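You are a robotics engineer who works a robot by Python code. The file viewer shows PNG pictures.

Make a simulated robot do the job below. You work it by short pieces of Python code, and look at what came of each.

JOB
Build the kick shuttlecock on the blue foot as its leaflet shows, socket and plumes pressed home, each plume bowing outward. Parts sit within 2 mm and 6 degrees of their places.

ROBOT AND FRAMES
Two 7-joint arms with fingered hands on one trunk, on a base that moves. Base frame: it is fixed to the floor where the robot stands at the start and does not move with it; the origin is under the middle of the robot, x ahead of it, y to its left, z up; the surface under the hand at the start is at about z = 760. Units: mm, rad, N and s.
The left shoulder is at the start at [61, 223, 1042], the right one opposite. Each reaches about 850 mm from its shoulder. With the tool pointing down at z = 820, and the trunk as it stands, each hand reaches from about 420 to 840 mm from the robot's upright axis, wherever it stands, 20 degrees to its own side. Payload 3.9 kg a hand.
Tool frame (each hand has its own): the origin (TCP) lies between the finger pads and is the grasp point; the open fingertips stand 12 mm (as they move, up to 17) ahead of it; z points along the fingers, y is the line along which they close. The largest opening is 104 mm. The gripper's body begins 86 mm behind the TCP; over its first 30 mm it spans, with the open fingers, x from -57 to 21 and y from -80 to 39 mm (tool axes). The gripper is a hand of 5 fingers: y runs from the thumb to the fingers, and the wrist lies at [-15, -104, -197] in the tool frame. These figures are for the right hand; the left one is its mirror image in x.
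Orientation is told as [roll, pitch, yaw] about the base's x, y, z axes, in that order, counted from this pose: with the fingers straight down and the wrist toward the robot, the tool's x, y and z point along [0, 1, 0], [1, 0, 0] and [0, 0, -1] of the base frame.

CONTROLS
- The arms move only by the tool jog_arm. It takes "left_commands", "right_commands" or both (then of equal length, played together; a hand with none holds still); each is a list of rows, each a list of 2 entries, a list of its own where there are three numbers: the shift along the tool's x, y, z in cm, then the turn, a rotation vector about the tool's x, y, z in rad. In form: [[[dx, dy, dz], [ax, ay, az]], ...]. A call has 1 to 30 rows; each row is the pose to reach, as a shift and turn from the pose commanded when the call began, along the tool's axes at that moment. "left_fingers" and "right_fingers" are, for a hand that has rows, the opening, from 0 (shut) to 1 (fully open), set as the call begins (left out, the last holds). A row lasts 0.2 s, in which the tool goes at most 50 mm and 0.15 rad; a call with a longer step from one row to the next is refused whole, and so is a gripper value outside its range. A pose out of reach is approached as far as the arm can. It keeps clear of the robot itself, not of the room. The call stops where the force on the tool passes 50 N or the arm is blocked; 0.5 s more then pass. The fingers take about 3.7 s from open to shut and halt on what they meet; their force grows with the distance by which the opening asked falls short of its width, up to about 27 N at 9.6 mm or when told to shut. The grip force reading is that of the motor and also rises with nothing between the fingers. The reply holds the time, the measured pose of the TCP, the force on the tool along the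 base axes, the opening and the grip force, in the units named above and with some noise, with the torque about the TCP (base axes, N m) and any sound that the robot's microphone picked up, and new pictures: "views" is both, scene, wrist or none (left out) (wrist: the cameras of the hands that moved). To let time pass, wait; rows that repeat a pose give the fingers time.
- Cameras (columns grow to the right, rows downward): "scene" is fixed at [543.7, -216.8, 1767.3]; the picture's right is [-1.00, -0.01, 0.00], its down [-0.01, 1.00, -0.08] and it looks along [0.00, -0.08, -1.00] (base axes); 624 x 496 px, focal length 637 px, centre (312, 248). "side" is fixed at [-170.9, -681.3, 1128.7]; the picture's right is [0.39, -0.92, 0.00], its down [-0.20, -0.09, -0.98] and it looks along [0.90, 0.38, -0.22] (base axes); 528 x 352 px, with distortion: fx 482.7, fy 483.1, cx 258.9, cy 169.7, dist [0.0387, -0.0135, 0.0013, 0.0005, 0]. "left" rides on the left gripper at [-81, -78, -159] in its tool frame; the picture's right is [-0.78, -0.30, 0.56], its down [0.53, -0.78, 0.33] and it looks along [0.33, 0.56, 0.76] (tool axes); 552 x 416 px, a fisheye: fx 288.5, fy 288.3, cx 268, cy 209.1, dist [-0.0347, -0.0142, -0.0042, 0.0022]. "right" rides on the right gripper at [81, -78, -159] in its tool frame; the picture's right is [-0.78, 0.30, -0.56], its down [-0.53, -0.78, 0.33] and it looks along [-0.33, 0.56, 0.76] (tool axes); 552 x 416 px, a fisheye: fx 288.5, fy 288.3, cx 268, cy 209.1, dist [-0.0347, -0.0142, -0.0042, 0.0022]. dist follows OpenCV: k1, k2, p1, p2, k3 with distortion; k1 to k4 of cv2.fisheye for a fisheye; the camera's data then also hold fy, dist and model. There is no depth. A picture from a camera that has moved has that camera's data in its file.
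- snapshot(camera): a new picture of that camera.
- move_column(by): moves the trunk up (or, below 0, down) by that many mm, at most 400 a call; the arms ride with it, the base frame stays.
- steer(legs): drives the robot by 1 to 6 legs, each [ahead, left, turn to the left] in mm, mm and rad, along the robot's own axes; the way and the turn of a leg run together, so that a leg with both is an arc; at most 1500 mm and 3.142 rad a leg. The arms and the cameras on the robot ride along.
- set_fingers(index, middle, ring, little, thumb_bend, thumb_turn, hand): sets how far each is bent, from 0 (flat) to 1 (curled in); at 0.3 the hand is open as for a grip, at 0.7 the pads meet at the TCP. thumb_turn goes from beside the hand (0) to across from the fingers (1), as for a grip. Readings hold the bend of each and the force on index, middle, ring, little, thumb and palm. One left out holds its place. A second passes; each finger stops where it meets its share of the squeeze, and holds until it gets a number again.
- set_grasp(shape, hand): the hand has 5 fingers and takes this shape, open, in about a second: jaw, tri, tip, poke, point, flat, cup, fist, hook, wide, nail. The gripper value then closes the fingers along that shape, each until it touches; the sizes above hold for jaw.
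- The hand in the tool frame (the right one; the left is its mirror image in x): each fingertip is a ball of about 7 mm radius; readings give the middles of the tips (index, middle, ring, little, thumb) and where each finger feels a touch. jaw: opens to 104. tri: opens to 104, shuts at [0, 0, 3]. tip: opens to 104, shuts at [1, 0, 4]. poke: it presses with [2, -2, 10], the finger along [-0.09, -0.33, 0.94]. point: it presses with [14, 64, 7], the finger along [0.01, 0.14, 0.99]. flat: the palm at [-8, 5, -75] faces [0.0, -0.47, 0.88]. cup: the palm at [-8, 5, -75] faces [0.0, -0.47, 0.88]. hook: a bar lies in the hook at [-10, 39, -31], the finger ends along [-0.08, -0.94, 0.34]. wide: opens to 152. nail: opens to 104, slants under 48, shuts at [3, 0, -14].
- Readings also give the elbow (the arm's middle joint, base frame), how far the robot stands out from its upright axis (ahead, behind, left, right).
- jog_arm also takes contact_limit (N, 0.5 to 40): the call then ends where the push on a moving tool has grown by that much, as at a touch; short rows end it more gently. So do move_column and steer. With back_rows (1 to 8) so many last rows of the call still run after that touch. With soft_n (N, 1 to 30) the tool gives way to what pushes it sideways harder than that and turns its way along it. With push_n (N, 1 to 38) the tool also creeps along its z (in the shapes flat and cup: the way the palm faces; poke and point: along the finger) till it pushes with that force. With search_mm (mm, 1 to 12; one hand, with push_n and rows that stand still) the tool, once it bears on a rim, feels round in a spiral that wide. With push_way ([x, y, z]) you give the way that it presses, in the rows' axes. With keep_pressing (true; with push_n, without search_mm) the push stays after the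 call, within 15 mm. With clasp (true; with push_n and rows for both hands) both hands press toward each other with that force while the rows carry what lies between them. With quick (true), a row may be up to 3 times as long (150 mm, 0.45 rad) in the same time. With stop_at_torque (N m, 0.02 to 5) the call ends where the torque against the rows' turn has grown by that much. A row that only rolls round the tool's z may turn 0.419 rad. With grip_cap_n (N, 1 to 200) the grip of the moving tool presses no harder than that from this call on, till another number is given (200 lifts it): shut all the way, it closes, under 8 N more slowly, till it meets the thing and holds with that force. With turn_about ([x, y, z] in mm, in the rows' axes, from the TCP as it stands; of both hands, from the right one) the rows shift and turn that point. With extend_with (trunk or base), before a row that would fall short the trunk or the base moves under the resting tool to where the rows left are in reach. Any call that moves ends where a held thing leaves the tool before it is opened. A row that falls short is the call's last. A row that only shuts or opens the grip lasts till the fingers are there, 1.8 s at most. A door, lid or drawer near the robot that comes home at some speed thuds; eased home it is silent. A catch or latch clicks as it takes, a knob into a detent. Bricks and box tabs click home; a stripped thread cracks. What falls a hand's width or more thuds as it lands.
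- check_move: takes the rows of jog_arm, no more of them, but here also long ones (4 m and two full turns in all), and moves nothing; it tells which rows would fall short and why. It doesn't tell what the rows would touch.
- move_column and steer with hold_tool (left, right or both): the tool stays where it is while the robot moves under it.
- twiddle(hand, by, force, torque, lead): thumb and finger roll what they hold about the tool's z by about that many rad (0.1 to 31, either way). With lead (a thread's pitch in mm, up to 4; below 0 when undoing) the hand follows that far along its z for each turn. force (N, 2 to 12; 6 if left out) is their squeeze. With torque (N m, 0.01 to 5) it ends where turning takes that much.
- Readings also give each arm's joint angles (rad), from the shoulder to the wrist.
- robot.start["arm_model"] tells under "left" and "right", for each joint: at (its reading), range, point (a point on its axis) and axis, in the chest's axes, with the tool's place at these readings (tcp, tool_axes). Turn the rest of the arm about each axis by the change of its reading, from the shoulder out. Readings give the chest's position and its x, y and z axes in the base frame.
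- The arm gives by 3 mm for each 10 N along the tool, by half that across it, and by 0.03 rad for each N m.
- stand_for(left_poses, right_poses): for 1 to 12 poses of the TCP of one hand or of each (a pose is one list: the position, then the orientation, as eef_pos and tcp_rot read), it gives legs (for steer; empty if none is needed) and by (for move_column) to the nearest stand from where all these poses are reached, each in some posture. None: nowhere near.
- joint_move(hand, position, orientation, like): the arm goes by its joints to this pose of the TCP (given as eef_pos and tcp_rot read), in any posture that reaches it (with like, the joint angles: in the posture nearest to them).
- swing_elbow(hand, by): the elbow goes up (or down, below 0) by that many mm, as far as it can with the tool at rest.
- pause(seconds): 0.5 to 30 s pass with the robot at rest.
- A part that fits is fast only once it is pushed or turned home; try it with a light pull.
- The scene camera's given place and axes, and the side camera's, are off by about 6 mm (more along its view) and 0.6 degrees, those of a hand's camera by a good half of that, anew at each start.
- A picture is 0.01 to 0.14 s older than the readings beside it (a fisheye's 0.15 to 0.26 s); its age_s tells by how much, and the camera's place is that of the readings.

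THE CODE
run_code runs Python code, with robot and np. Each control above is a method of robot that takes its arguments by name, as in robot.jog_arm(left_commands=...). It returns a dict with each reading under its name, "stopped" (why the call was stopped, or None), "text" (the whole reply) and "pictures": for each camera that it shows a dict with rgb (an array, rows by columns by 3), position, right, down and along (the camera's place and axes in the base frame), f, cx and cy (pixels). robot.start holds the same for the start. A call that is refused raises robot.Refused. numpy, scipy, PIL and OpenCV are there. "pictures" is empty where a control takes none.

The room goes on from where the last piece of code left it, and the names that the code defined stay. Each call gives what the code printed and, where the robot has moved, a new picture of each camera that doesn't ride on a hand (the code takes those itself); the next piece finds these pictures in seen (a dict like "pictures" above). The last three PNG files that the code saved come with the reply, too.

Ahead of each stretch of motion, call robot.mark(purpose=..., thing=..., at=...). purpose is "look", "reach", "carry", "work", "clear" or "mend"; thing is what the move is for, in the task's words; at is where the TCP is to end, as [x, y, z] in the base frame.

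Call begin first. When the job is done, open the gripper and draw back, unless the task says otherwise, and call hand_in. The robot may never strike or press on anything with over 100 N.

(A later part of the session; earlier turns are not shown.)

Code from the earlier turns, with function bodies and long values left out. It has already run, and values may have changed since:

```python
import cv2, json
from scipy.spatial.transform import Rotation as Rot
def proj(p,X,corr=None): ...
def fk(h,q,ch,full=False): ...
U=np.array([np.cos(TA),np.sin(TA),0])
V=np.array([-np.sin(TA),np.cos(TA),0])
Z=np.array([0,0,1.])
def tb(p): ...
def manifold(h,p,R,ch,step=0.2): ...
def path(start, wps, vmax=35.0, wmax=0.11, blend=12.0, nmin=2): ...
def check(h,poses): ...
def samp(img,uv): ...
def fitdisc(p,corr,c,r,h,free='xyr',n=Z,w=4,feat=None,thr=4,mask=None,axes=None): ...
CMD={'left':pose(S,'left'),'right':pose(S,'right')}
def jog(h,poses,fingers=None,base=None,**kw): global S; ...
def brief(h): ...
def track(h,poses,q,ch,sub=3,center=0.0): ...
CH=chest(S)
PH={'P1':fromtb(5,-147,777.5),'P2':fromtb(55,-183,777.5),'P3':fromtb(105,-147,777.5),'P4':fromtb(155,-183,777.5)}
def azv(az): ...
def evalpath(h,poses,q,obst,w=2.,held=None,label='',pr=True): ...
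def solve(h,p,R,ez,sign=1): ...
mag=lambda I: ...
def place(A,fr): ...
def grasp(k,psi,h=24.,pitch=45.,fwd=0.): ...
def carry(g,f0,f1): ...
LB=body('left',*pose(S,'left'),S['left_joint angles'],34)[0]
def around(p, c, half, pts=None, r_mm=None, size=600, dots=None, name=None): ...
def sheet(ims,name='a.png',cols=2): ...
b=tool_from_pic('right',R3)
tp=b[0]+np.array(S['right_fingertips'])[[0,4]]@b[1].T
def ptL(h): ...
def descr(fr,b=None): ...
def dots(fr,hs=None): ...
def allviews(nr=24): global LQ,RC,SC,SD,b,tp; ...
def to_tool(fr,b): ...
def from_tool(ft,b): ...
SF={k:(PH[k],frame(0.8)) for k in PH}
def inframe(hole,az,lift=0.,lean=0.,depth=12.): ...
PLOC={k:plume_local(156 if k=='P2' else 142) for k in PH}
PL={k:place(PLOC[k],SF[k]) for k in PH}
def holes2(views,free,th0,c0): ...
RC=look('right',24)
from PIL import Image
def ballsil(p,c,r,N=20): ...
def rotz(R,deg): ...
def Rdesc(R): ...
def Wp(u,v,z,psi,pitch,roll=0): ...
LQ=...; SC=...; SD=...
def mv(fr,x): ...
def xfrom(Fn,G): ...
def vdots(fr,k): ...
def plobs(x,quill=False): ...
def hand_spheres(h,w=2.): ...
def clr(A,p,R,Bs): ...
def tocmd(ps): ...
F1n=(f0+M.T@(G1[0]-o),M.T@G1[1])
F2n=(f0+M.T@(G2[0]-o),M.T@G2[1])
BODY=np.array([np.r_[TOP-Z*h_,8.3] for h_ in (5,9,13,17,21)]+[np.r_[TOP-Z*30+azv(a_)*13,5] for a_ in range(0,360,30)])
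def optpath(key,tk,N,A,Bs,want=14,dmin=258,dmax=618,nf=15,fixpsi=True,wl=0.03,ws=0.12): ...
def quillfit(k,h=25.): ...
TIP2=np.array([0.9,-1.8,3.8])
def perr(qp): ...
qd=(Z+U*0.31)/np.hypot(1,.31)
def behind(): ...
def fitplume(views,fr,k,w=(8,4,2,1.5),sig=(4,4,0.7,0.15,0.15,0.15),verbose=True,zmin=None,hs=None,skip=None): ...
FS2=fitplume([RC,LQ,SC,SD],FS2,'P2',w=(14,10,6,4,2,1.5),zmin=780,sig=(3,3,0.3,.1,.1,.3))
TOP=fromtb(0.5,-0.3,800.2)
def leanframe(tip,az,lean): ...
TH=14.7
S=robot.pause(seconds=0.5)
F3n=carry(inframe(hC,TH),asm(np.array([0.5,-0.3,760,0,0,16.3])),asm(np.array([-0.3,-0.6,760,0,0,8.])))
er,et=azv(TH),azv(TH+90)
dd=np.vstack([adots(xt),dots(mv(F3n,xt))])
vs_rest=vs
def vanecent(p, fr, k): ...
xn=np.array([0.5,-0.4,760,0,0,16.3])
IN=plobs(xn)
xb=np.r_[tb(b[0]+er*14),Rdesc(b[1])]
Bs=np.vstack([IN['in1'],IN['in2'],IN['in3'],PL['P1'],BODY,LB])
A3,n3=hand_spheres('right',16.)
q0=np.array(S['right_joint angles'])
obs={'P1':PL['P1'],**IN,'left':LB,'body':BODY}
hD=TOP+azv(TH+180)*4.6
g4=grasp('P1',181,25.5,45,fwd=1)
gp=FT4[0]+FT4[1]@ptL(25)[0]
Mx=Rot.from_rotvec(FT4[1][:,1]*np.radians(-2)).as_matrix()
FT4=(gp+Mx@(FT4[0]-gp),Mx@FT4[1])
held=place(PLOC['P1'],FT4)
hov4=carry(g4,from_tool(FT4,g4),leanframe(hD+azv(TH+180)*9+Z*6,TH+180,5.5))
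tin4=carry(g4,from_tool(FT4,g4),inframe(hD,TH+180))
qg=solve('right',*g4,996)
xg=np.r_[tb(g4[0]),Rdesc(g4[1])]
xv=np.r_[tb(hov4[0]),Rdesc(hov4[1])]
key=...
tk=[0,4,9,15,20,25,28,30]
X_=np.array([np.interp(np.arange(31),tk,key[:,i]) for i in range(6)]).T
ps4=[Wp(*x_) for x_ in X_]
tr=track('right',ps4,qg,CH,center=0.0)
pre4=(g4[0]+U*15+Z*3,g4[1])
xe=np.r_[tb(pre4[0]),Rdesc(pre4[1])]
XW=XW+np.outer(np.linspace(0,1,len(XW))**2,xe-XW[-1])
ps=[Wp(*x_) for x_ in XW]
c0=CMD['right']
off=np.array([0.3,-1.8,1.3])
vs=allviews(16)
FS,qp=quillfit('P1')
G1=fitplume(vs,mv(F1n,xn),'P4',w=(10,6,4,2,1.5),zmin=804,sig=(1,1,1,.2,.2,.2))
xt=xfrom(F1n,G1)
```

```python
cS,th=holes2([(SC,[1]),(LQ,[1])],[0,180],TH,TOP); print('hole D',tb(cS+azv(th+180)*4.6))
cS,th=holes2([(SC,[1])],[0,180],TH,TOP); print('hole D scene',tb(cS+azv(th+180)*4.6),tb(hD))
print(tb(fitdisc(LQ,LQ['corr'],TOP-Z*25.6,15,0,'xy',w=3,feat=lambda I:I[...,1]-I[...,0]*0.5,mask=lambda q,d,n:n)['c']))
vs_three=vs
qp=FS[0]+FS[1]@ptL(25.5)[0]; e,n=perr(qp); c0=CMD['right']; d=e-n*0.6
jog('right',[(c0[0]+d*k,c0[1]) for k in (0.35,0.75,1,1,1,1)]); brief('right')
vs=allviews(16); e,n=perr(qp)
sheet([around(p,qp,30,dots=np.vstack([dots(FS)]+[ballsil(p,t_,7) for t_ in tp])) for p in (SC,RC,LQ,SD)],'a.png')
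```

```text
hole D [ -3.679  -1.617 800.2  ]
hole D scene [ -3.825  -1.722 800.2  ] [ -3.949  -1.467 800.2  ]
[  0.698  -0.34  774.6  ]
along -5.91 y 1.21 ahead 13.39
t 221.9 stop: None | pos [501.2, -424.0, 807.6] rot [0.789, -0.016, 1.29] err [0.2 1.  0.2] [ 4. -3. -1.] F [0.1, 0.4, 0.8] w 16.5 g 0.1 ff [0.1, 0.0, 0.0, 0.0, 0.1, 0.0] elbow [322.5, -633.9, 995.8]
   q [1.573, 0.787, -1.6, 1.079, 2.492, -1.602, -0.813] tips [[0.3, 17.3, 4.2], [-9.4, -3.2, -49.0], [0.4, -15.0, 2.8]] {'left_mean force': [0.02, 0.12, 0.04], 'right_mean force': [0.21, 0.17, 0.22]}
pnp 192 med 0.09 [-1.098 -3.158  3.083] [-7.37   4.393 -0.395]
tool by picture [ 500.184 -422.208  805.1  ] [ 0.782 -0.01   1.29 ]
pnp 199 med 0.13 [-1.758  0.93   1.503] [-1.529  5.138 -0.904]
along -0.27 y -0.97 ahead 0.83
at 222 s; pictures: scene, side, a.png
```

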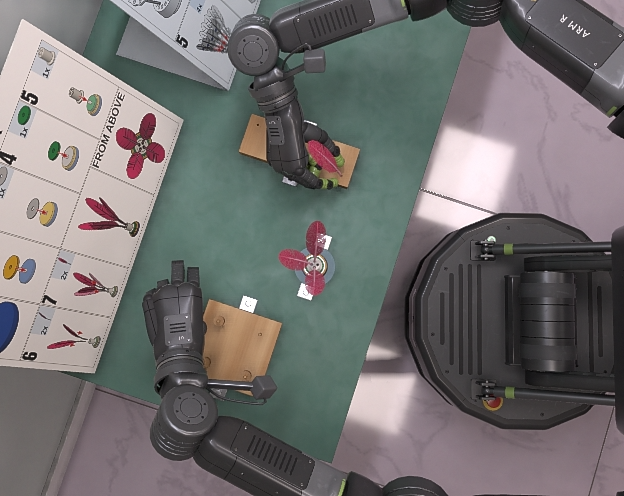

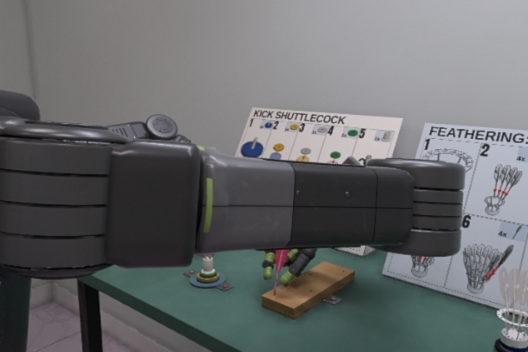

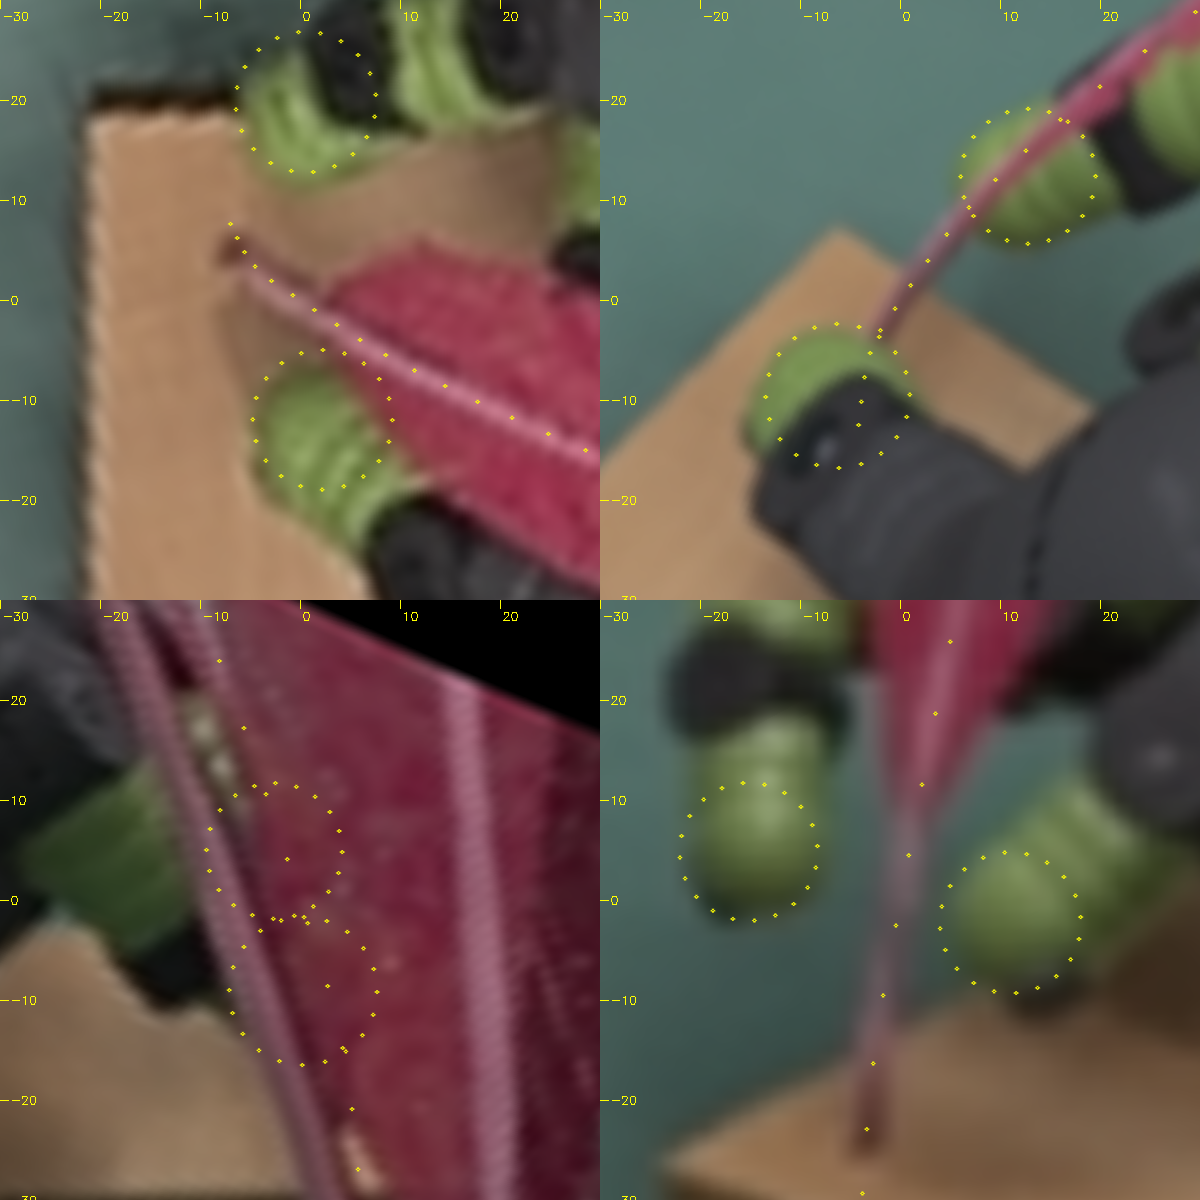

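```python
c0=CMD['right']; d=e-qd*(e@qd)-b[1][:,1]*0.8+n*0.1
jog('right',[(c0[0]+d,c0[1])]*9,fingers=0.0,grip_cap_n=6); brief('right'); behind()
vs=allviews(16); perr(qp); FS2=fitplume([RC,SC,SD],FS,'P1',w=(14,10,6,4,2,1.5),zmin=780,sig=(3,3,0.3,.1,.1,.2)); descr(FS2,b)
dd=np.vstack([dots(FS2),vdots(FS2,'P1')])
sheet([around(SC,qp+Z*50+U*20,55,dots=dd),around(RC,qp+Z*55+U*20,55,dots=dd),around(SC,qp,20),around(SD,qp,40,dots=dd)],'a.png')
```

```text
t 224.0 stop: None | pos [499.7, -425.9, 806.5] rot [0.789, -0.016, 1.29] err [ 0.1  0.5 -1.1] [ 4. -3. -1.] F [0.6, -0.7, -0.1] w 0.0 g 3.4 ff [0.0, 0.0, 0.0, 0.0, 0.0, 0.0] elbow [321.0, -635.1, 995.0]
   q [1.571, 0.794, -1.6, 1.084, 2.492, -1.602, -0.813] tips [[2.5, 3.6, 3.9], [-7.9, -4.1, -52.9], [0.7, -5.0, 3.3]] {'left_mean force': [0.18, 0.13, 0.01], 'right_mean force': [0.04, 0.2, 0.02]}
Traceback (most recent call last):
  File "code165", line 2, in <module>
    jog('right',[(c0[0]+d,c0[1])]*9,fingers=0.0,grip_cap_n=6); brief('right'); behind()
                                                                               ~~~~~~^^
  File "code143", line 5, in behind
    t=np.array([S['right_touch'][0],S['right_touch'][4]],float).mean(0); m=np.array(S['right_fingertips'])[[0,4]].mean(0); print('behind by touch',((m-t)@[.88,0,.47]).round(1))
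                ~^^^^^^^^^^^^^^^
KeyError: 'right_touch'
at 224 s; pictures: scene, side
```

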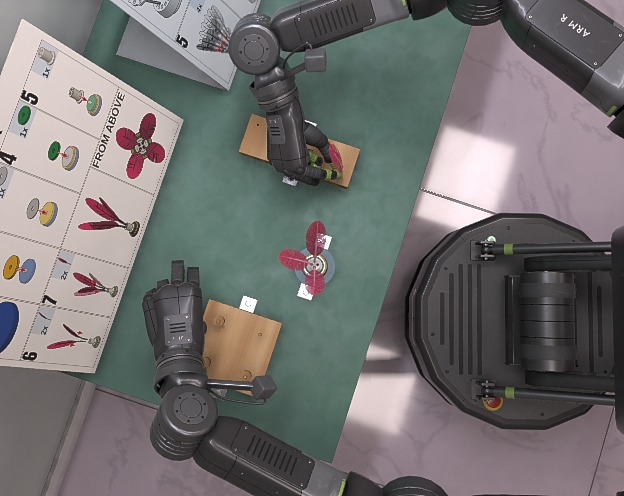

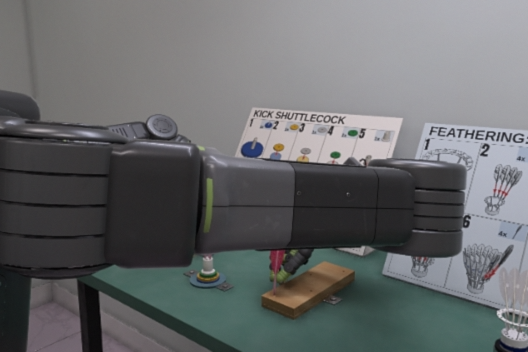

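```python
def behind():
    if not S.get('right_touch') or not S['right_touch'][0] or not S['right_touch'][4]: print('no two-sided touch'); return None
    t=np.array([S['right_touch'][0],S['right_touch'][4]],float).mean(0); m=np.array(S['right_fingertips'])[[0,4]].mean(0); print('behind by touch',((m-t)@[.88,0,.47]).round(1),'n',(t@[.88,0,.47]).round(1)); return t@[.88,0,.47]
S=robot.pause(seconds=0.5); brief('right')
vs=allviews(16); perr(qp)
f_=leanframe(PH['P1']-Z*12+U*1.2,0,-8)
FS2=fitplume([RC,SC,SD],f_,'P1',w=(25,20,14,10,6,4,2,1.5),zmin=780,sig=(3,3,0.3,.1,.1,.3)); descr(FS2,b)
dd=np.vstack([dots(FS2),vdots(FS2,'P1')])
sheet([around(SC,qp+Z*50+U*20,55,dots=dd),around(RC,qp+Z*45+U*5,60,dots=dd),around(SC,qp,20),around(SD,qp,40,dots=dd)],'a.png')
```

```text
t 224.5 stop: None | pos [499.6, -425.7, 806.6] rot [0.789, -0.016, 1.29] err [-0.   0.7 -1. ] [ 4. -3. -1.] F [0.5, 0.4, 1.0] w 0.0 g 3.0 ff [0.0, 0.0, 0.0, 0.0, 0.1, 0.0] elbow [321.0, -635.1, 995.0]
   q [1.571, 0.794, -1.6, 1.084, 2.492, -1.602, -0.813] tips [[2.5, 3.6, 3.9], [-7.9, -4.1, -52.9], [-0.9, -6.1, 3.0]] {'left_mean force': [0.07, -0.25, 0.33], 'right_mean force': [0.89, 0.03, 0.44]}
pnp 188 med 0.08 [-0.384 -0.912  2.759] [-5.344  3.896 -0.772]
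tool by picture [ 499.007 -423.499  804.887] [ 0.784 -0.011  1.29 ]
pnp 198 med 0.13 [-1.757  0.895  1.578] [-1.052  5.193 -1.099]
along 0.15 y 0.59 ahead 0.14
fit [('right', 0, 2, 5), ('scene', 0, 1, 11), ('side', 4, 6, 5)] med 0.05 sd [0.21 0.17 0.3  0.36 0.2  0.95]
pin tip [   4.79 -147.16  765.51] lean u,v deg [-5.8 -4.4] bow az 13.6 | in tool: grip [ 5.27 -3.38  9.34] tip [-21.    -1.7   34.64]
at 225 s; pictures: scene, side, a.png
```

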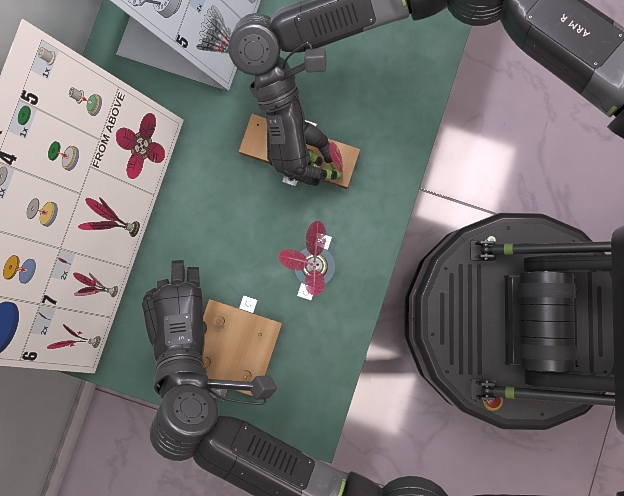

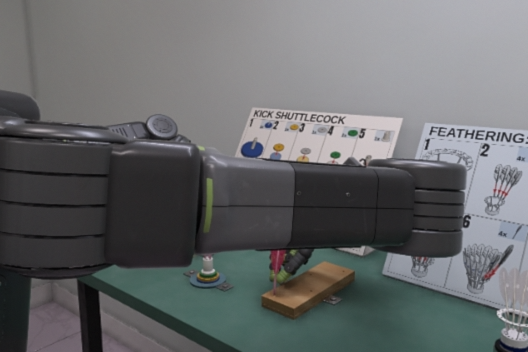

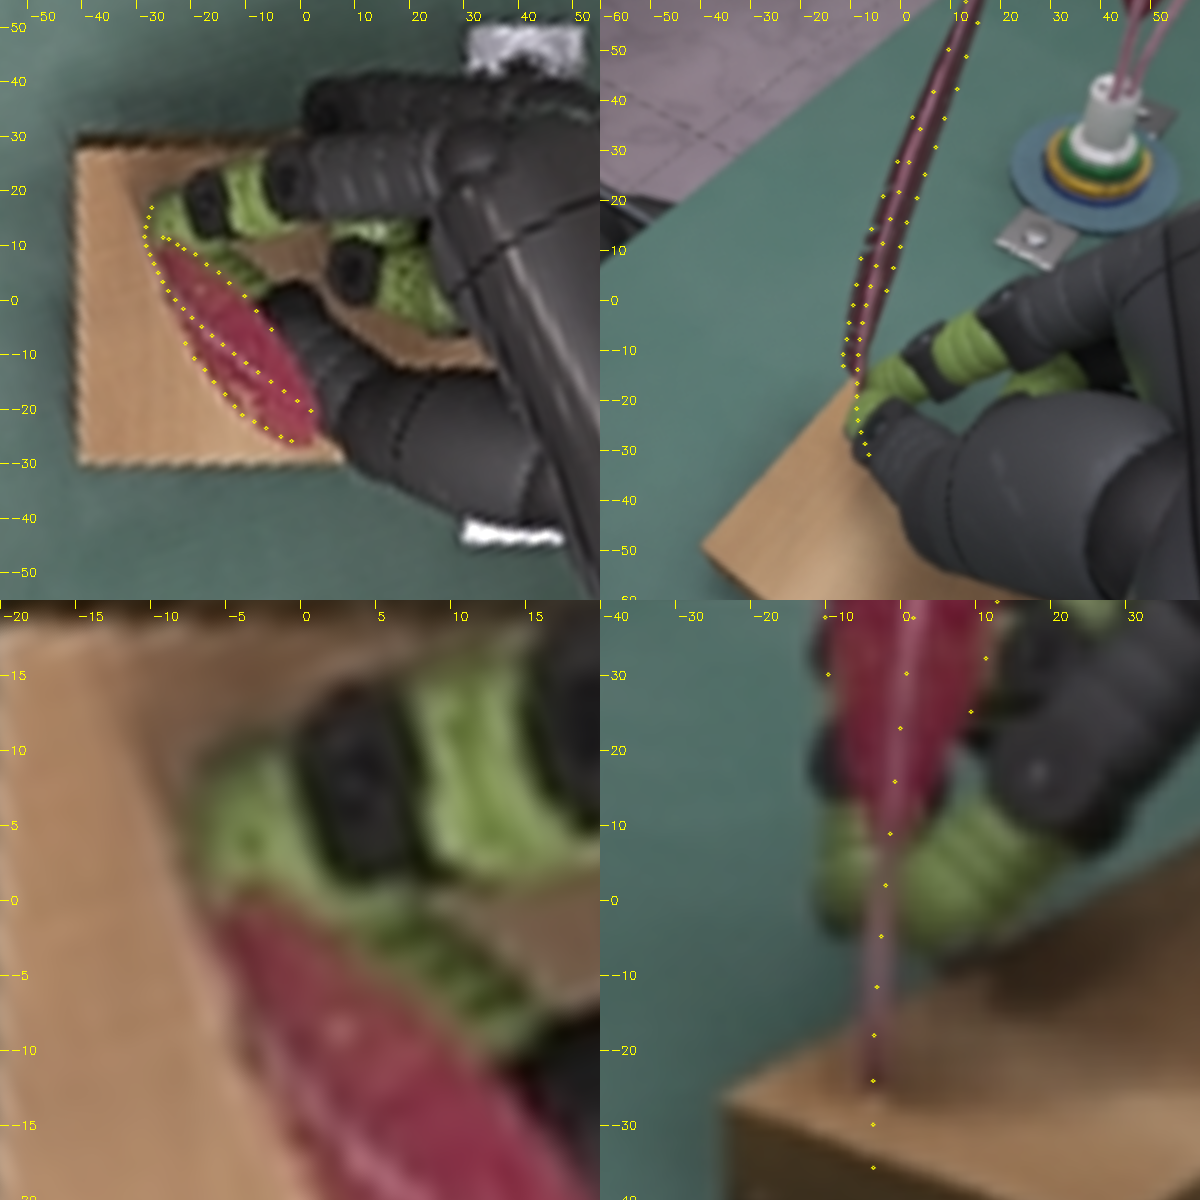

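```python
robot.mark(purpose='mend',thing='fourth plume (grip again, deeper)',at=[float(x) for x in (b[0]-Z*2).round()])
c0=CMD['right']; off=c0[0]-b[0]; dR=b[1].T@c0[1]
R_=rotz(b[1],8); t1=(b[0]+b[1]@TIP2-Z*2.0-U*0.8+V*1.5-R_@TIP2,R_)
jog('right',tocmd([b,b]+path(b,[t1],2,0.05,0)+[t1]*3),fingers=0.15); brief('right')
vs=allviews(16)
f_=leanframe(PH['P1']-Z*12-U*0.5,10,4.8)
FS=fitplume([RC,SC,SD],f_,'P1',w=(20,14,10,6,4,2,1.5),zmin=780,sig=(3,3,0.1,.1,.1,.3),hs=np.r_[np.arange(4,31,3),np.arange(50,101,5)]); descr(FS,b)
dd=np.vstack([dots(FS),vdots(FS,'P1')])
sheet([around(SC,qp+Z*50+U*20,55,dots=dd),around(RC,qp+Z*45+U*5,60,dots=dd),around(SC,qp,20),around(SD,qp,40,dots=dd)],'a.png')
```

```text
t 227.3 stop: None | pos [500.0, -425.4, 806.1] rot [0.792, -0.013, 1.429] err [ 0.8 -1.1  0.5] [ 2.  1. -1.] F [0.2, 0.3, -0.2] w 13.9 g 0.0 ff [0.0, 0.1, 0.0, 0.1, 0.0, 0.1] elbow [337.7, -612.6, 994.3]
   q [1.574, 0.707, -1.6, 0.986, 2.461, -1.724, -0.895] tips [[-0.1, 15.8, 3.7], [-8.0, -4.5, -47.2], [0.5, -15.2, 3.5]] {'left_mean force': [-0.03, 0.07, 0.22], 'right_mean force': [0.18, 0.06, 0.26]}
pnp 182 med 0.09 [-0.441 -3.197  3.06 ] [-5.826  4.863  0.415]
tool by picture [ 498.798 -422.781  804.11 ] [ 0.787 -0.009  1.427]
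pnp 191 med 0.13 [-1.749  0.676  1.554] [-1.493  5.202 -0.638]
fit [('right', 7, 0, 19), ('scene', 9, 9, 21), ('side', 9, 5, 7)] med 0.11 sd [0.07 0.12 0.1  0.2  0.08 0.39]
pin tip [   4.14 -146.24  765.62] lean u,v deg [ 6.1 -0.4] bow az 22.5 | in tool: grip [0.35 0.18 4.04] tip [-20.29   0.03  34.17]
at 227 s; pictures: scene, side, a.png
```

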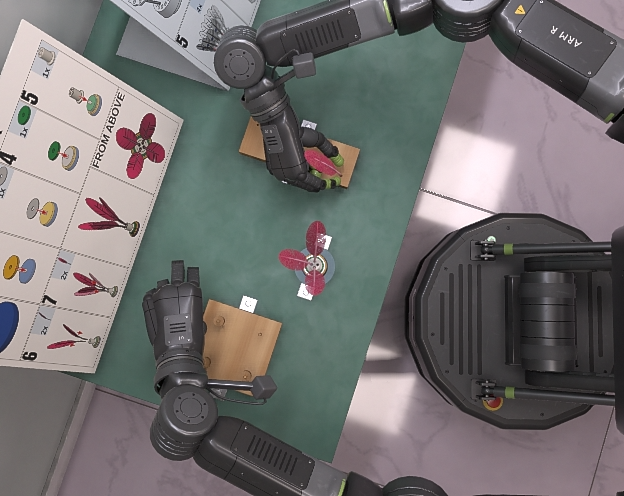

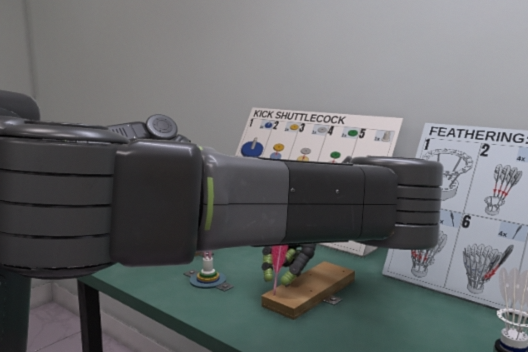

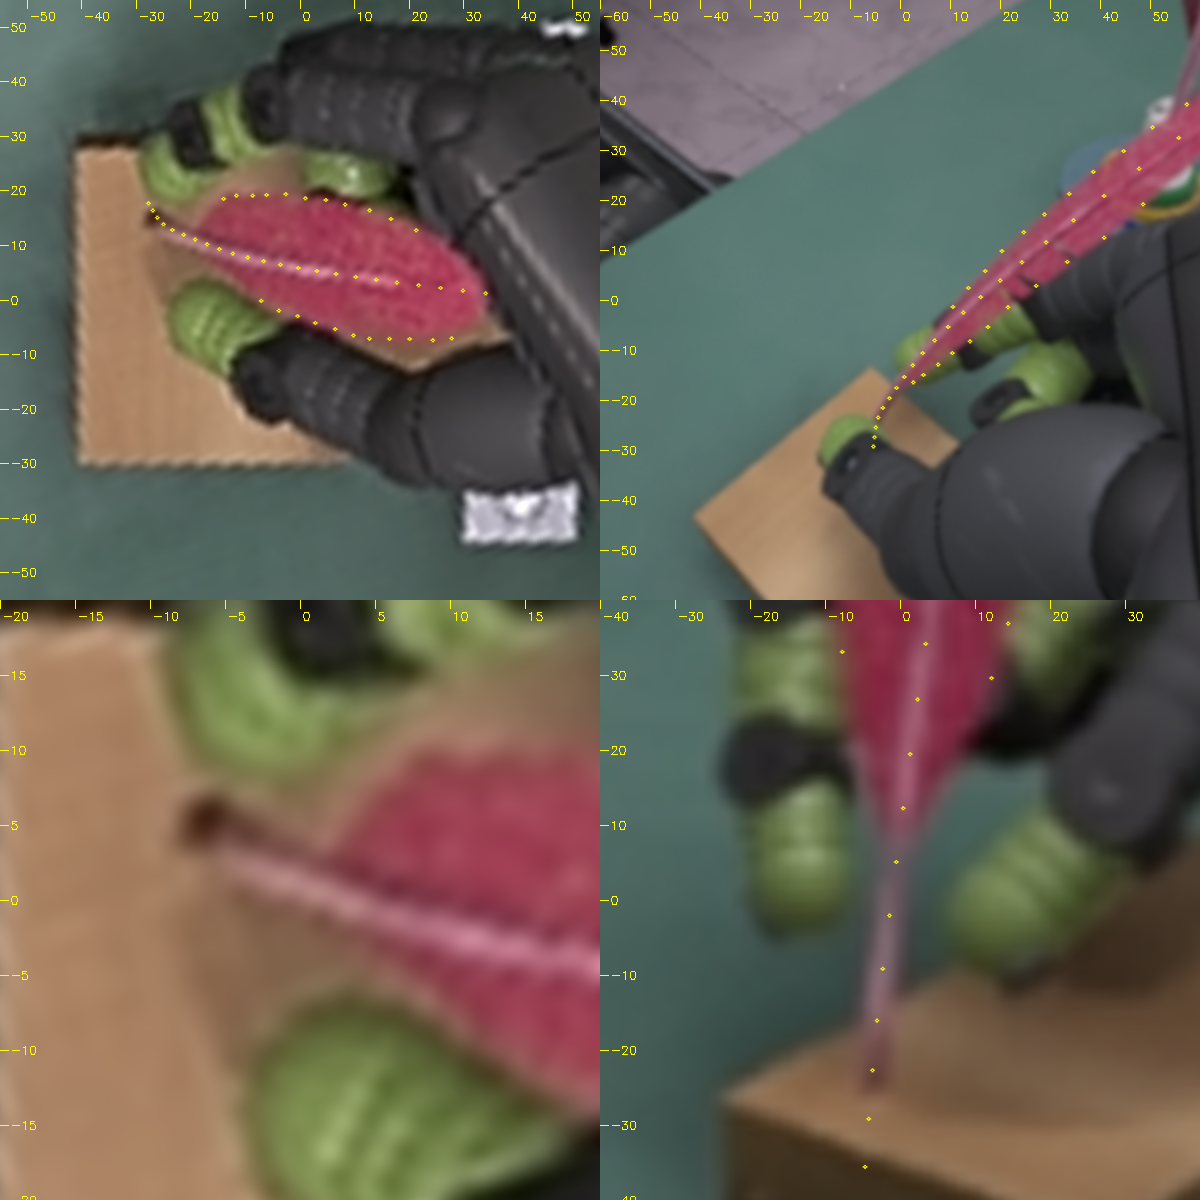

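```python
def unroll(p,fr,h0=10,h1=70,half=20,res=0.1):
    hh=np.arange(h1,h0,-res); yy=np.arange(-half,half,res); Q=ptL(hh)[:,None,:]+yy[None,:,None]*np.array([0,1,0]); Q=fr[0]+Q@fr[1].T
    im=np.clip(samp(p['rgb'],proj(p,Q.reshape(-1,3),p['corr'])).reshape(len(hh),len(yy),3),0,255).astype(np.uint8).copy()
    for h in range(15,70,5): y=int((h1-h)/res); cv2.line(im,(0,y),(25,y),(255,255,0),1); cv2.putText(im,str(h),(28,y+4),0,0.45,(255,255,0),1)
    return im
F1w,F2w,F3w=mv(F1n,xn),mv(F2n,xn),mv(F3n,xn)
Image.fromarray(np.vstack([np.hstack([unroll(SD,FS),unroll(RC,FS),unroll(SC,FS)]),np.hstack([unroll(LQ,F1w),unroll(SC,F3w),unroll(RC,F3w)])])).save('a.png')
f_=inframe(hD,TH+180); print([(h,round(float(-(f_[0]+f_[1]@ptL(h)[0]-TOP)@er),1)) for h in (15,18,21,24,27,30,33,38)])
```

```text
[(15, 5.9), (18, 6.4), (21, 7.1), (24, 7.7), (27, 8.3), (30, 8.9), (33, 9.6), (38, 10.6)]
at 227 s; pictures: a.png
```

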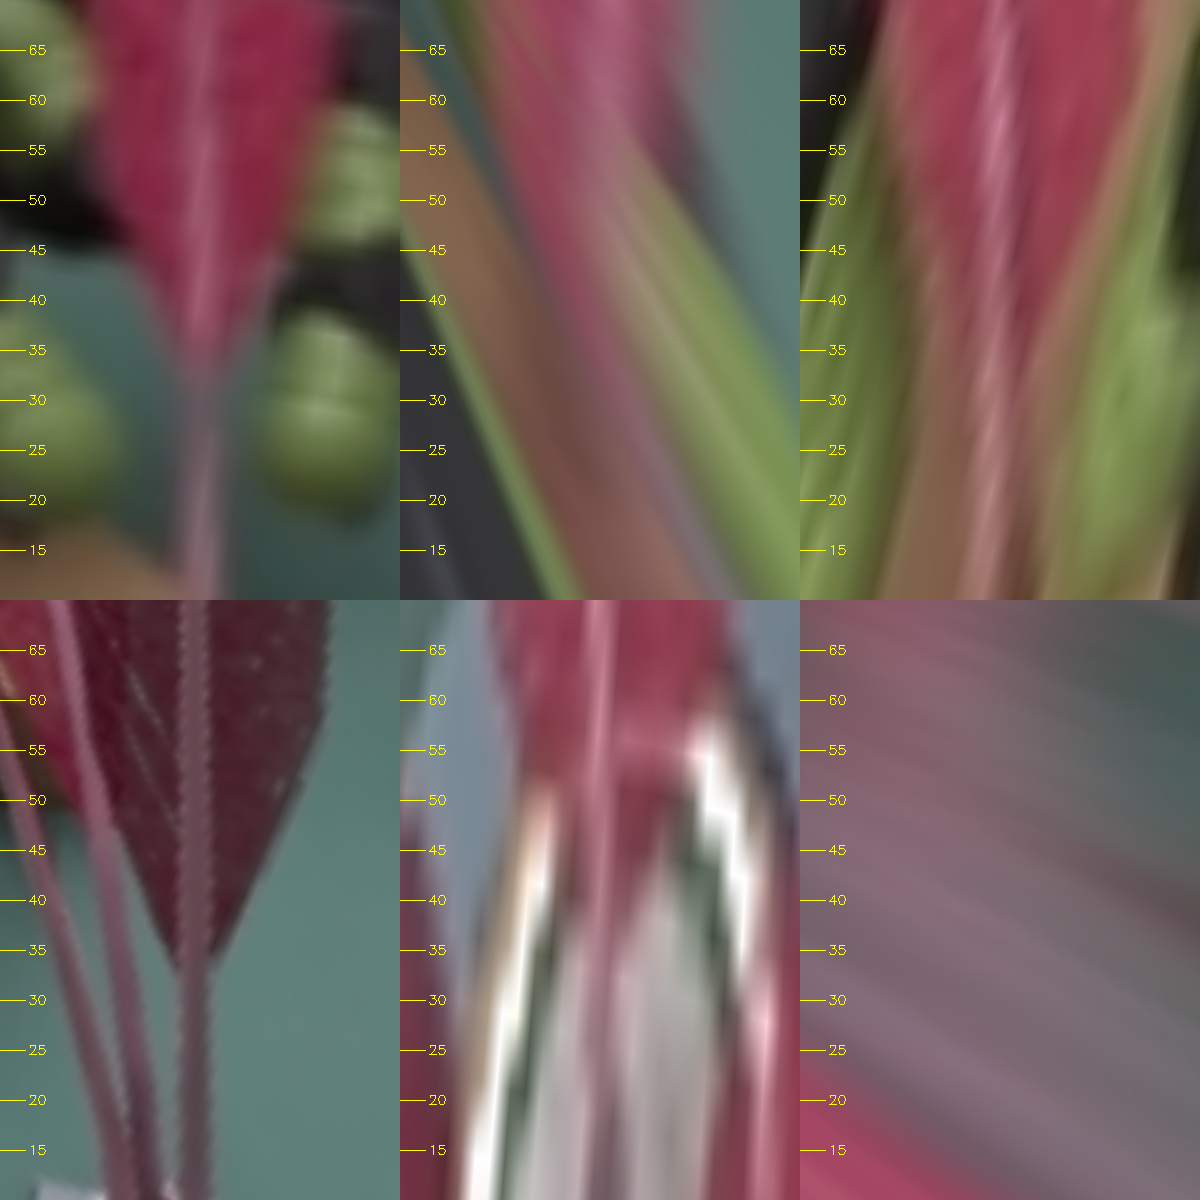

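```python
g=carry(grasp('P1',180.5,22.5,40,fwd=0),SF['P1'],FS); qp=FS[0]+FS[1]@ptL(22.5)[0]; qd4=FS[1]@(ptL(26.5)-ptL(18.5))[0]; qd4/=np.linalg.norm(qd4)
def perr(qp):
    y=b[1][:,1]; n=np.cross(qd4,y); e=qp-(b[0]+b[1]@TIP2); print('along %.2f y %.2f ahead %.2f'%(e@qd4,e@y,e@n),'square',np.degrees(y@qd4).round(1)); return e,n
n=np.cross(qd4,g[1][:,1]); g=(qp-g[1]@(TIP2+[0,0.9,0])-n*0.0,g[1]); print(tb(g[0]),Rdesc(g[1]))
c0=CMD['right']; off=c0[0]-b[0]; dR=b[1].T@c0[1]
ps=path(b,[g],3,0.07,0); PL1=place(PLOC['P1'],FS)
evalpath('right',ps,np.array(S['right_joint angles']),{'P1':PL1,**IN,'left':LB},w=15)
if check('right',tocmd(ps)):
    jog('right',tocmd(ps+[g]*3)); brief('right')
    vs=allviews(16)
    FS=fitplume([RC,SC,SD],FS,'P1',w=(6,4,2,1.5),zmin=780,sig=(3,3,0.1,.1,.1,.1),hs=np.r_[np.arange(4,31,3),np.arange(50,101,5)]); descr(FS,b)
    qp=FS[0]+FS[1]@ptL(22.5)[0]; e,n=perr(qp)
    sheet([around(p,qp,30,dots=np.vstack([dots(FS)]+[ballsil(p,t_,7) for t_ in tp])) for p in (SC,RC,LQ,SD)],'a.png')
```

```text
[  13.334 -143.381  801.765] [-157.9   39.3   -2.9]
 6 ik True margin 0.01 j 6 elbow [ -64. -300.  988.] {'table': (27.3, 'little', 5), 'stand': (14.0, 'thumb', 5), 'leaf2': (40.0, 'wrist', 5), 'P1': (5.0, 'thumb', 5)}
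every row is in reach
t 229.2 stop: None | pos [499.3, -423.2, 804.2] rot [0.884, -0.051, 1.654] err [ 0.2 -0.7  0.9] [-1. -4. -1.] F [-0.5, -0.1, -0.4] w 13.9 g 0.0 ff [0.1, 0.0, 0.0, 0.0, 0.1, 0.0] elbow [374.3, -554.3, 987.0]
   q [1.567, 0.499, -1.665, 0.691, 2.468, -2.0, -1.079] tips [[-0.1, 15.8, 3.7], [-8.0, -4.5, -47.2], [0.5, -15.2, 3.5]] {'left_mean force': [-0.21, 0.29, 0.36], 'right_mean force': [-0.05, -0.25, -0.13]}
pnp 160 med 0.1 [ 1.157 -2.14   2.125] [-5.26   3.645 -0.36 ]
tool by picture [ 497.993 -421.402  801.99 ] [ 0.88  -0.045  1.656]
pnp 173 med 0.12 [-1.831  0.884  1.627] [-1.819  5.881 -1.228]
fit [('right', 7, 7, 0), ('scene', 8, 9, 21), ('side', 9, 8, 11)] med 0.1 sd [0.1  0.12 0.1  0.53 0.08 1.44]
pin tip [   4.11 -146.33  765.64] lean u,v deg [ 6.2 -0.2] bow az 21.2 | in tool: grip [ 1.04 -0.57  1.99] tip [-22.37  -0.53  30.01]
along 0.02 y 1.24 ahead -0.88 square -0.2
at 229 s; pictures: scene, side, a.png
```

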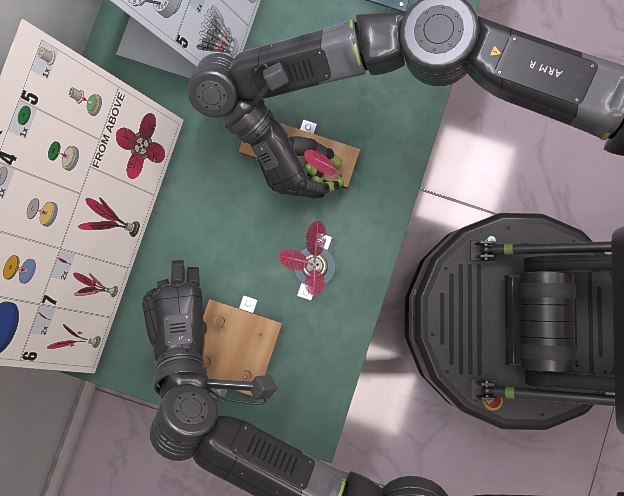

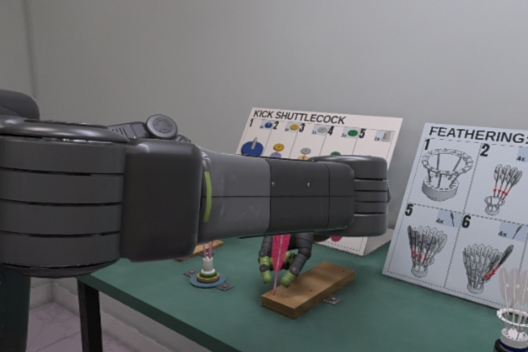

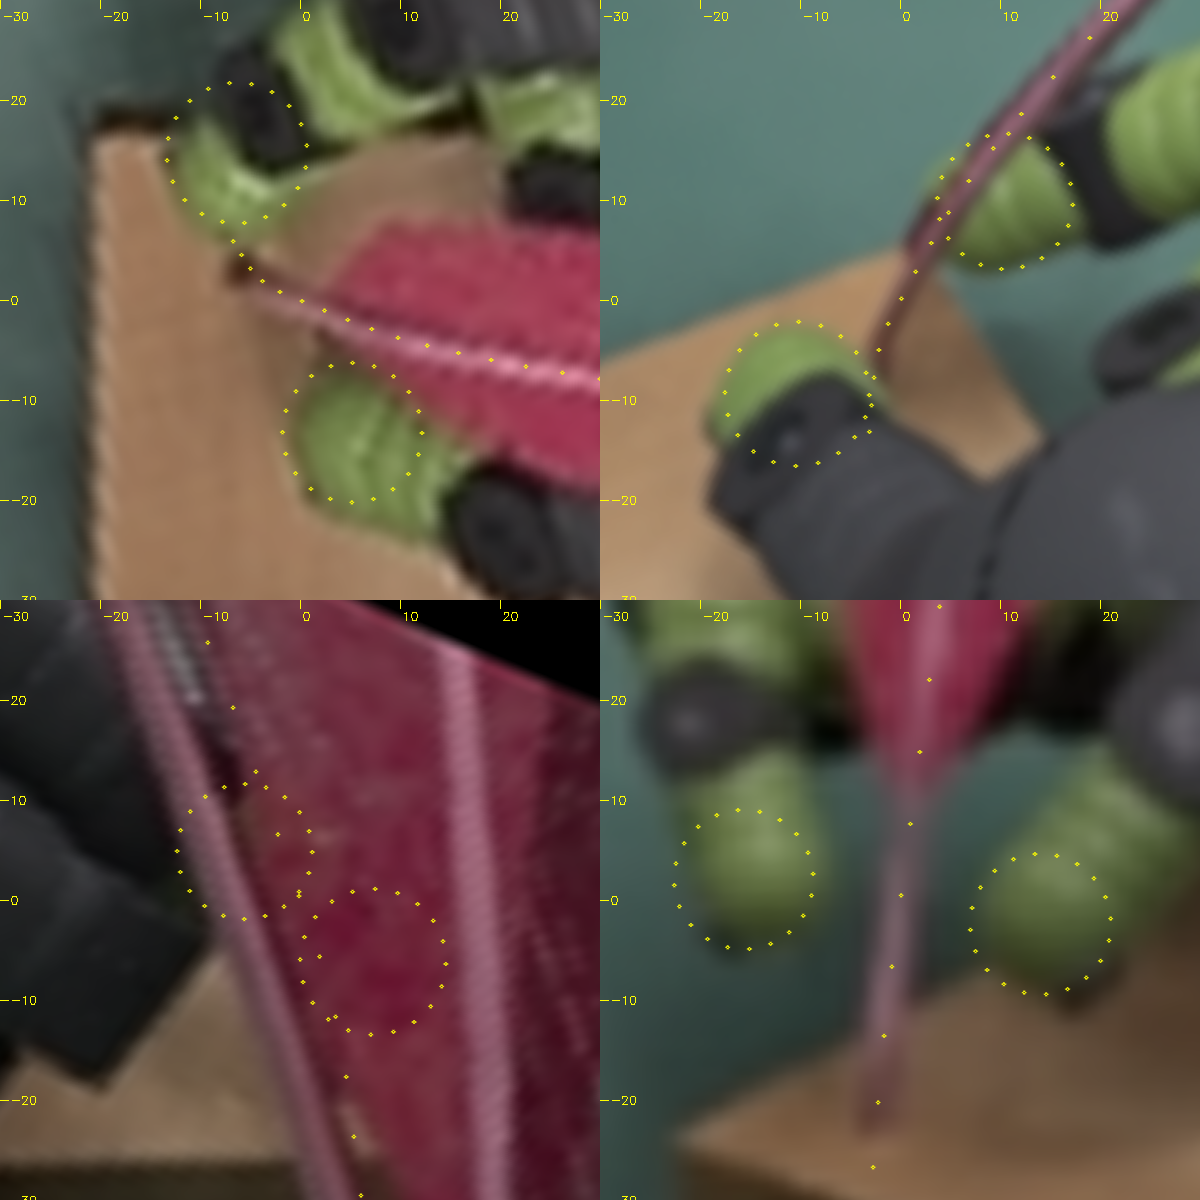

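```python
jog('right',[CMD['right']]*9,fingers=0.0,grip_cap_n=6); brief('right'); behind()
vs=allviews(16); FS2=fitplume([RC,SC,SD],FS,'P1',w=(20,14,10,6,4,2,1.5),zmin=780,sig=(3,3,0.3,.1,.1,.2)); descr(FS2,b); perr(FS2[0]+FS2[1]@ptL(22.5)[0])
dd=np.vstack([dots(FS2),vdots(FS2,'P1')])
sheet([around(SC,qp+Z*50+U*20,55,dots=dd),around(RC,qp+Z*55+U*20,55,dots=dd),around(SC,qp,20),around(SD,qp,40,dots=dd)],'a.png')
```

```text
t 231.6 stop: None | pos [499.2, -423.2, 804.1] rot [0.884, -0.051, 1.654] err [ 0.1 -0.7  0.8] [-1. -4. -1.] F [-0.3, -0.2, 0.3] w 0.4 g 5.9 ff [5.2, 0.0, 0.0, 0.1, 5.0, 0.1] elbow [374.3, -554.3, 987.0]
   q [1.567, 0.499, -1.665, 0.691, 2.468, -2.0, -1.079] tips [[1.9, 5.1, 3.8], [-7.6, -3.5, -57.5], [0.6, -8.5, 2.6]] {'left_mean force': [-0.01, -0.02, -0.04], 'right_mean force': [-0.2, 0.17, 0.11], 'right_touch': [[1.0, -0.4, 3.0], None, None, None, [1.5, -3.1, 3.4]]}
behind by touch 0.0 n 2.6
pnp 153 med 0.09 [ 1.033 -2.466  2.321] [-6.373  3.885 -0.727]
tool by picture [ 497.82  -421.348  801.841] [ 0.879 -0.044  1.656]
pnp 174 med 0.13 [-1.886  0.809  1.641] [-1.548  6.107 -1.153]
fit [('right', 0, 1, 2), ('scene', 0, 8, 21), ('side', 3, 10, 12)] med 0.1 sd [0.24 0.22 0.3  0.44 0.22 1.16]
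pin tip [   2.4  -147.3   765.65] lean u,v deg [ 6.8 -2.1] bow az 16.8 | in tool: grip [ 2.39 -2.42  3.36] tip [-21.07  -0.8   31.3 ]
along -0.37 y -0.53 ahead 1.00 square -0.2
at 232 s; pictures: scene, side, a.png
```

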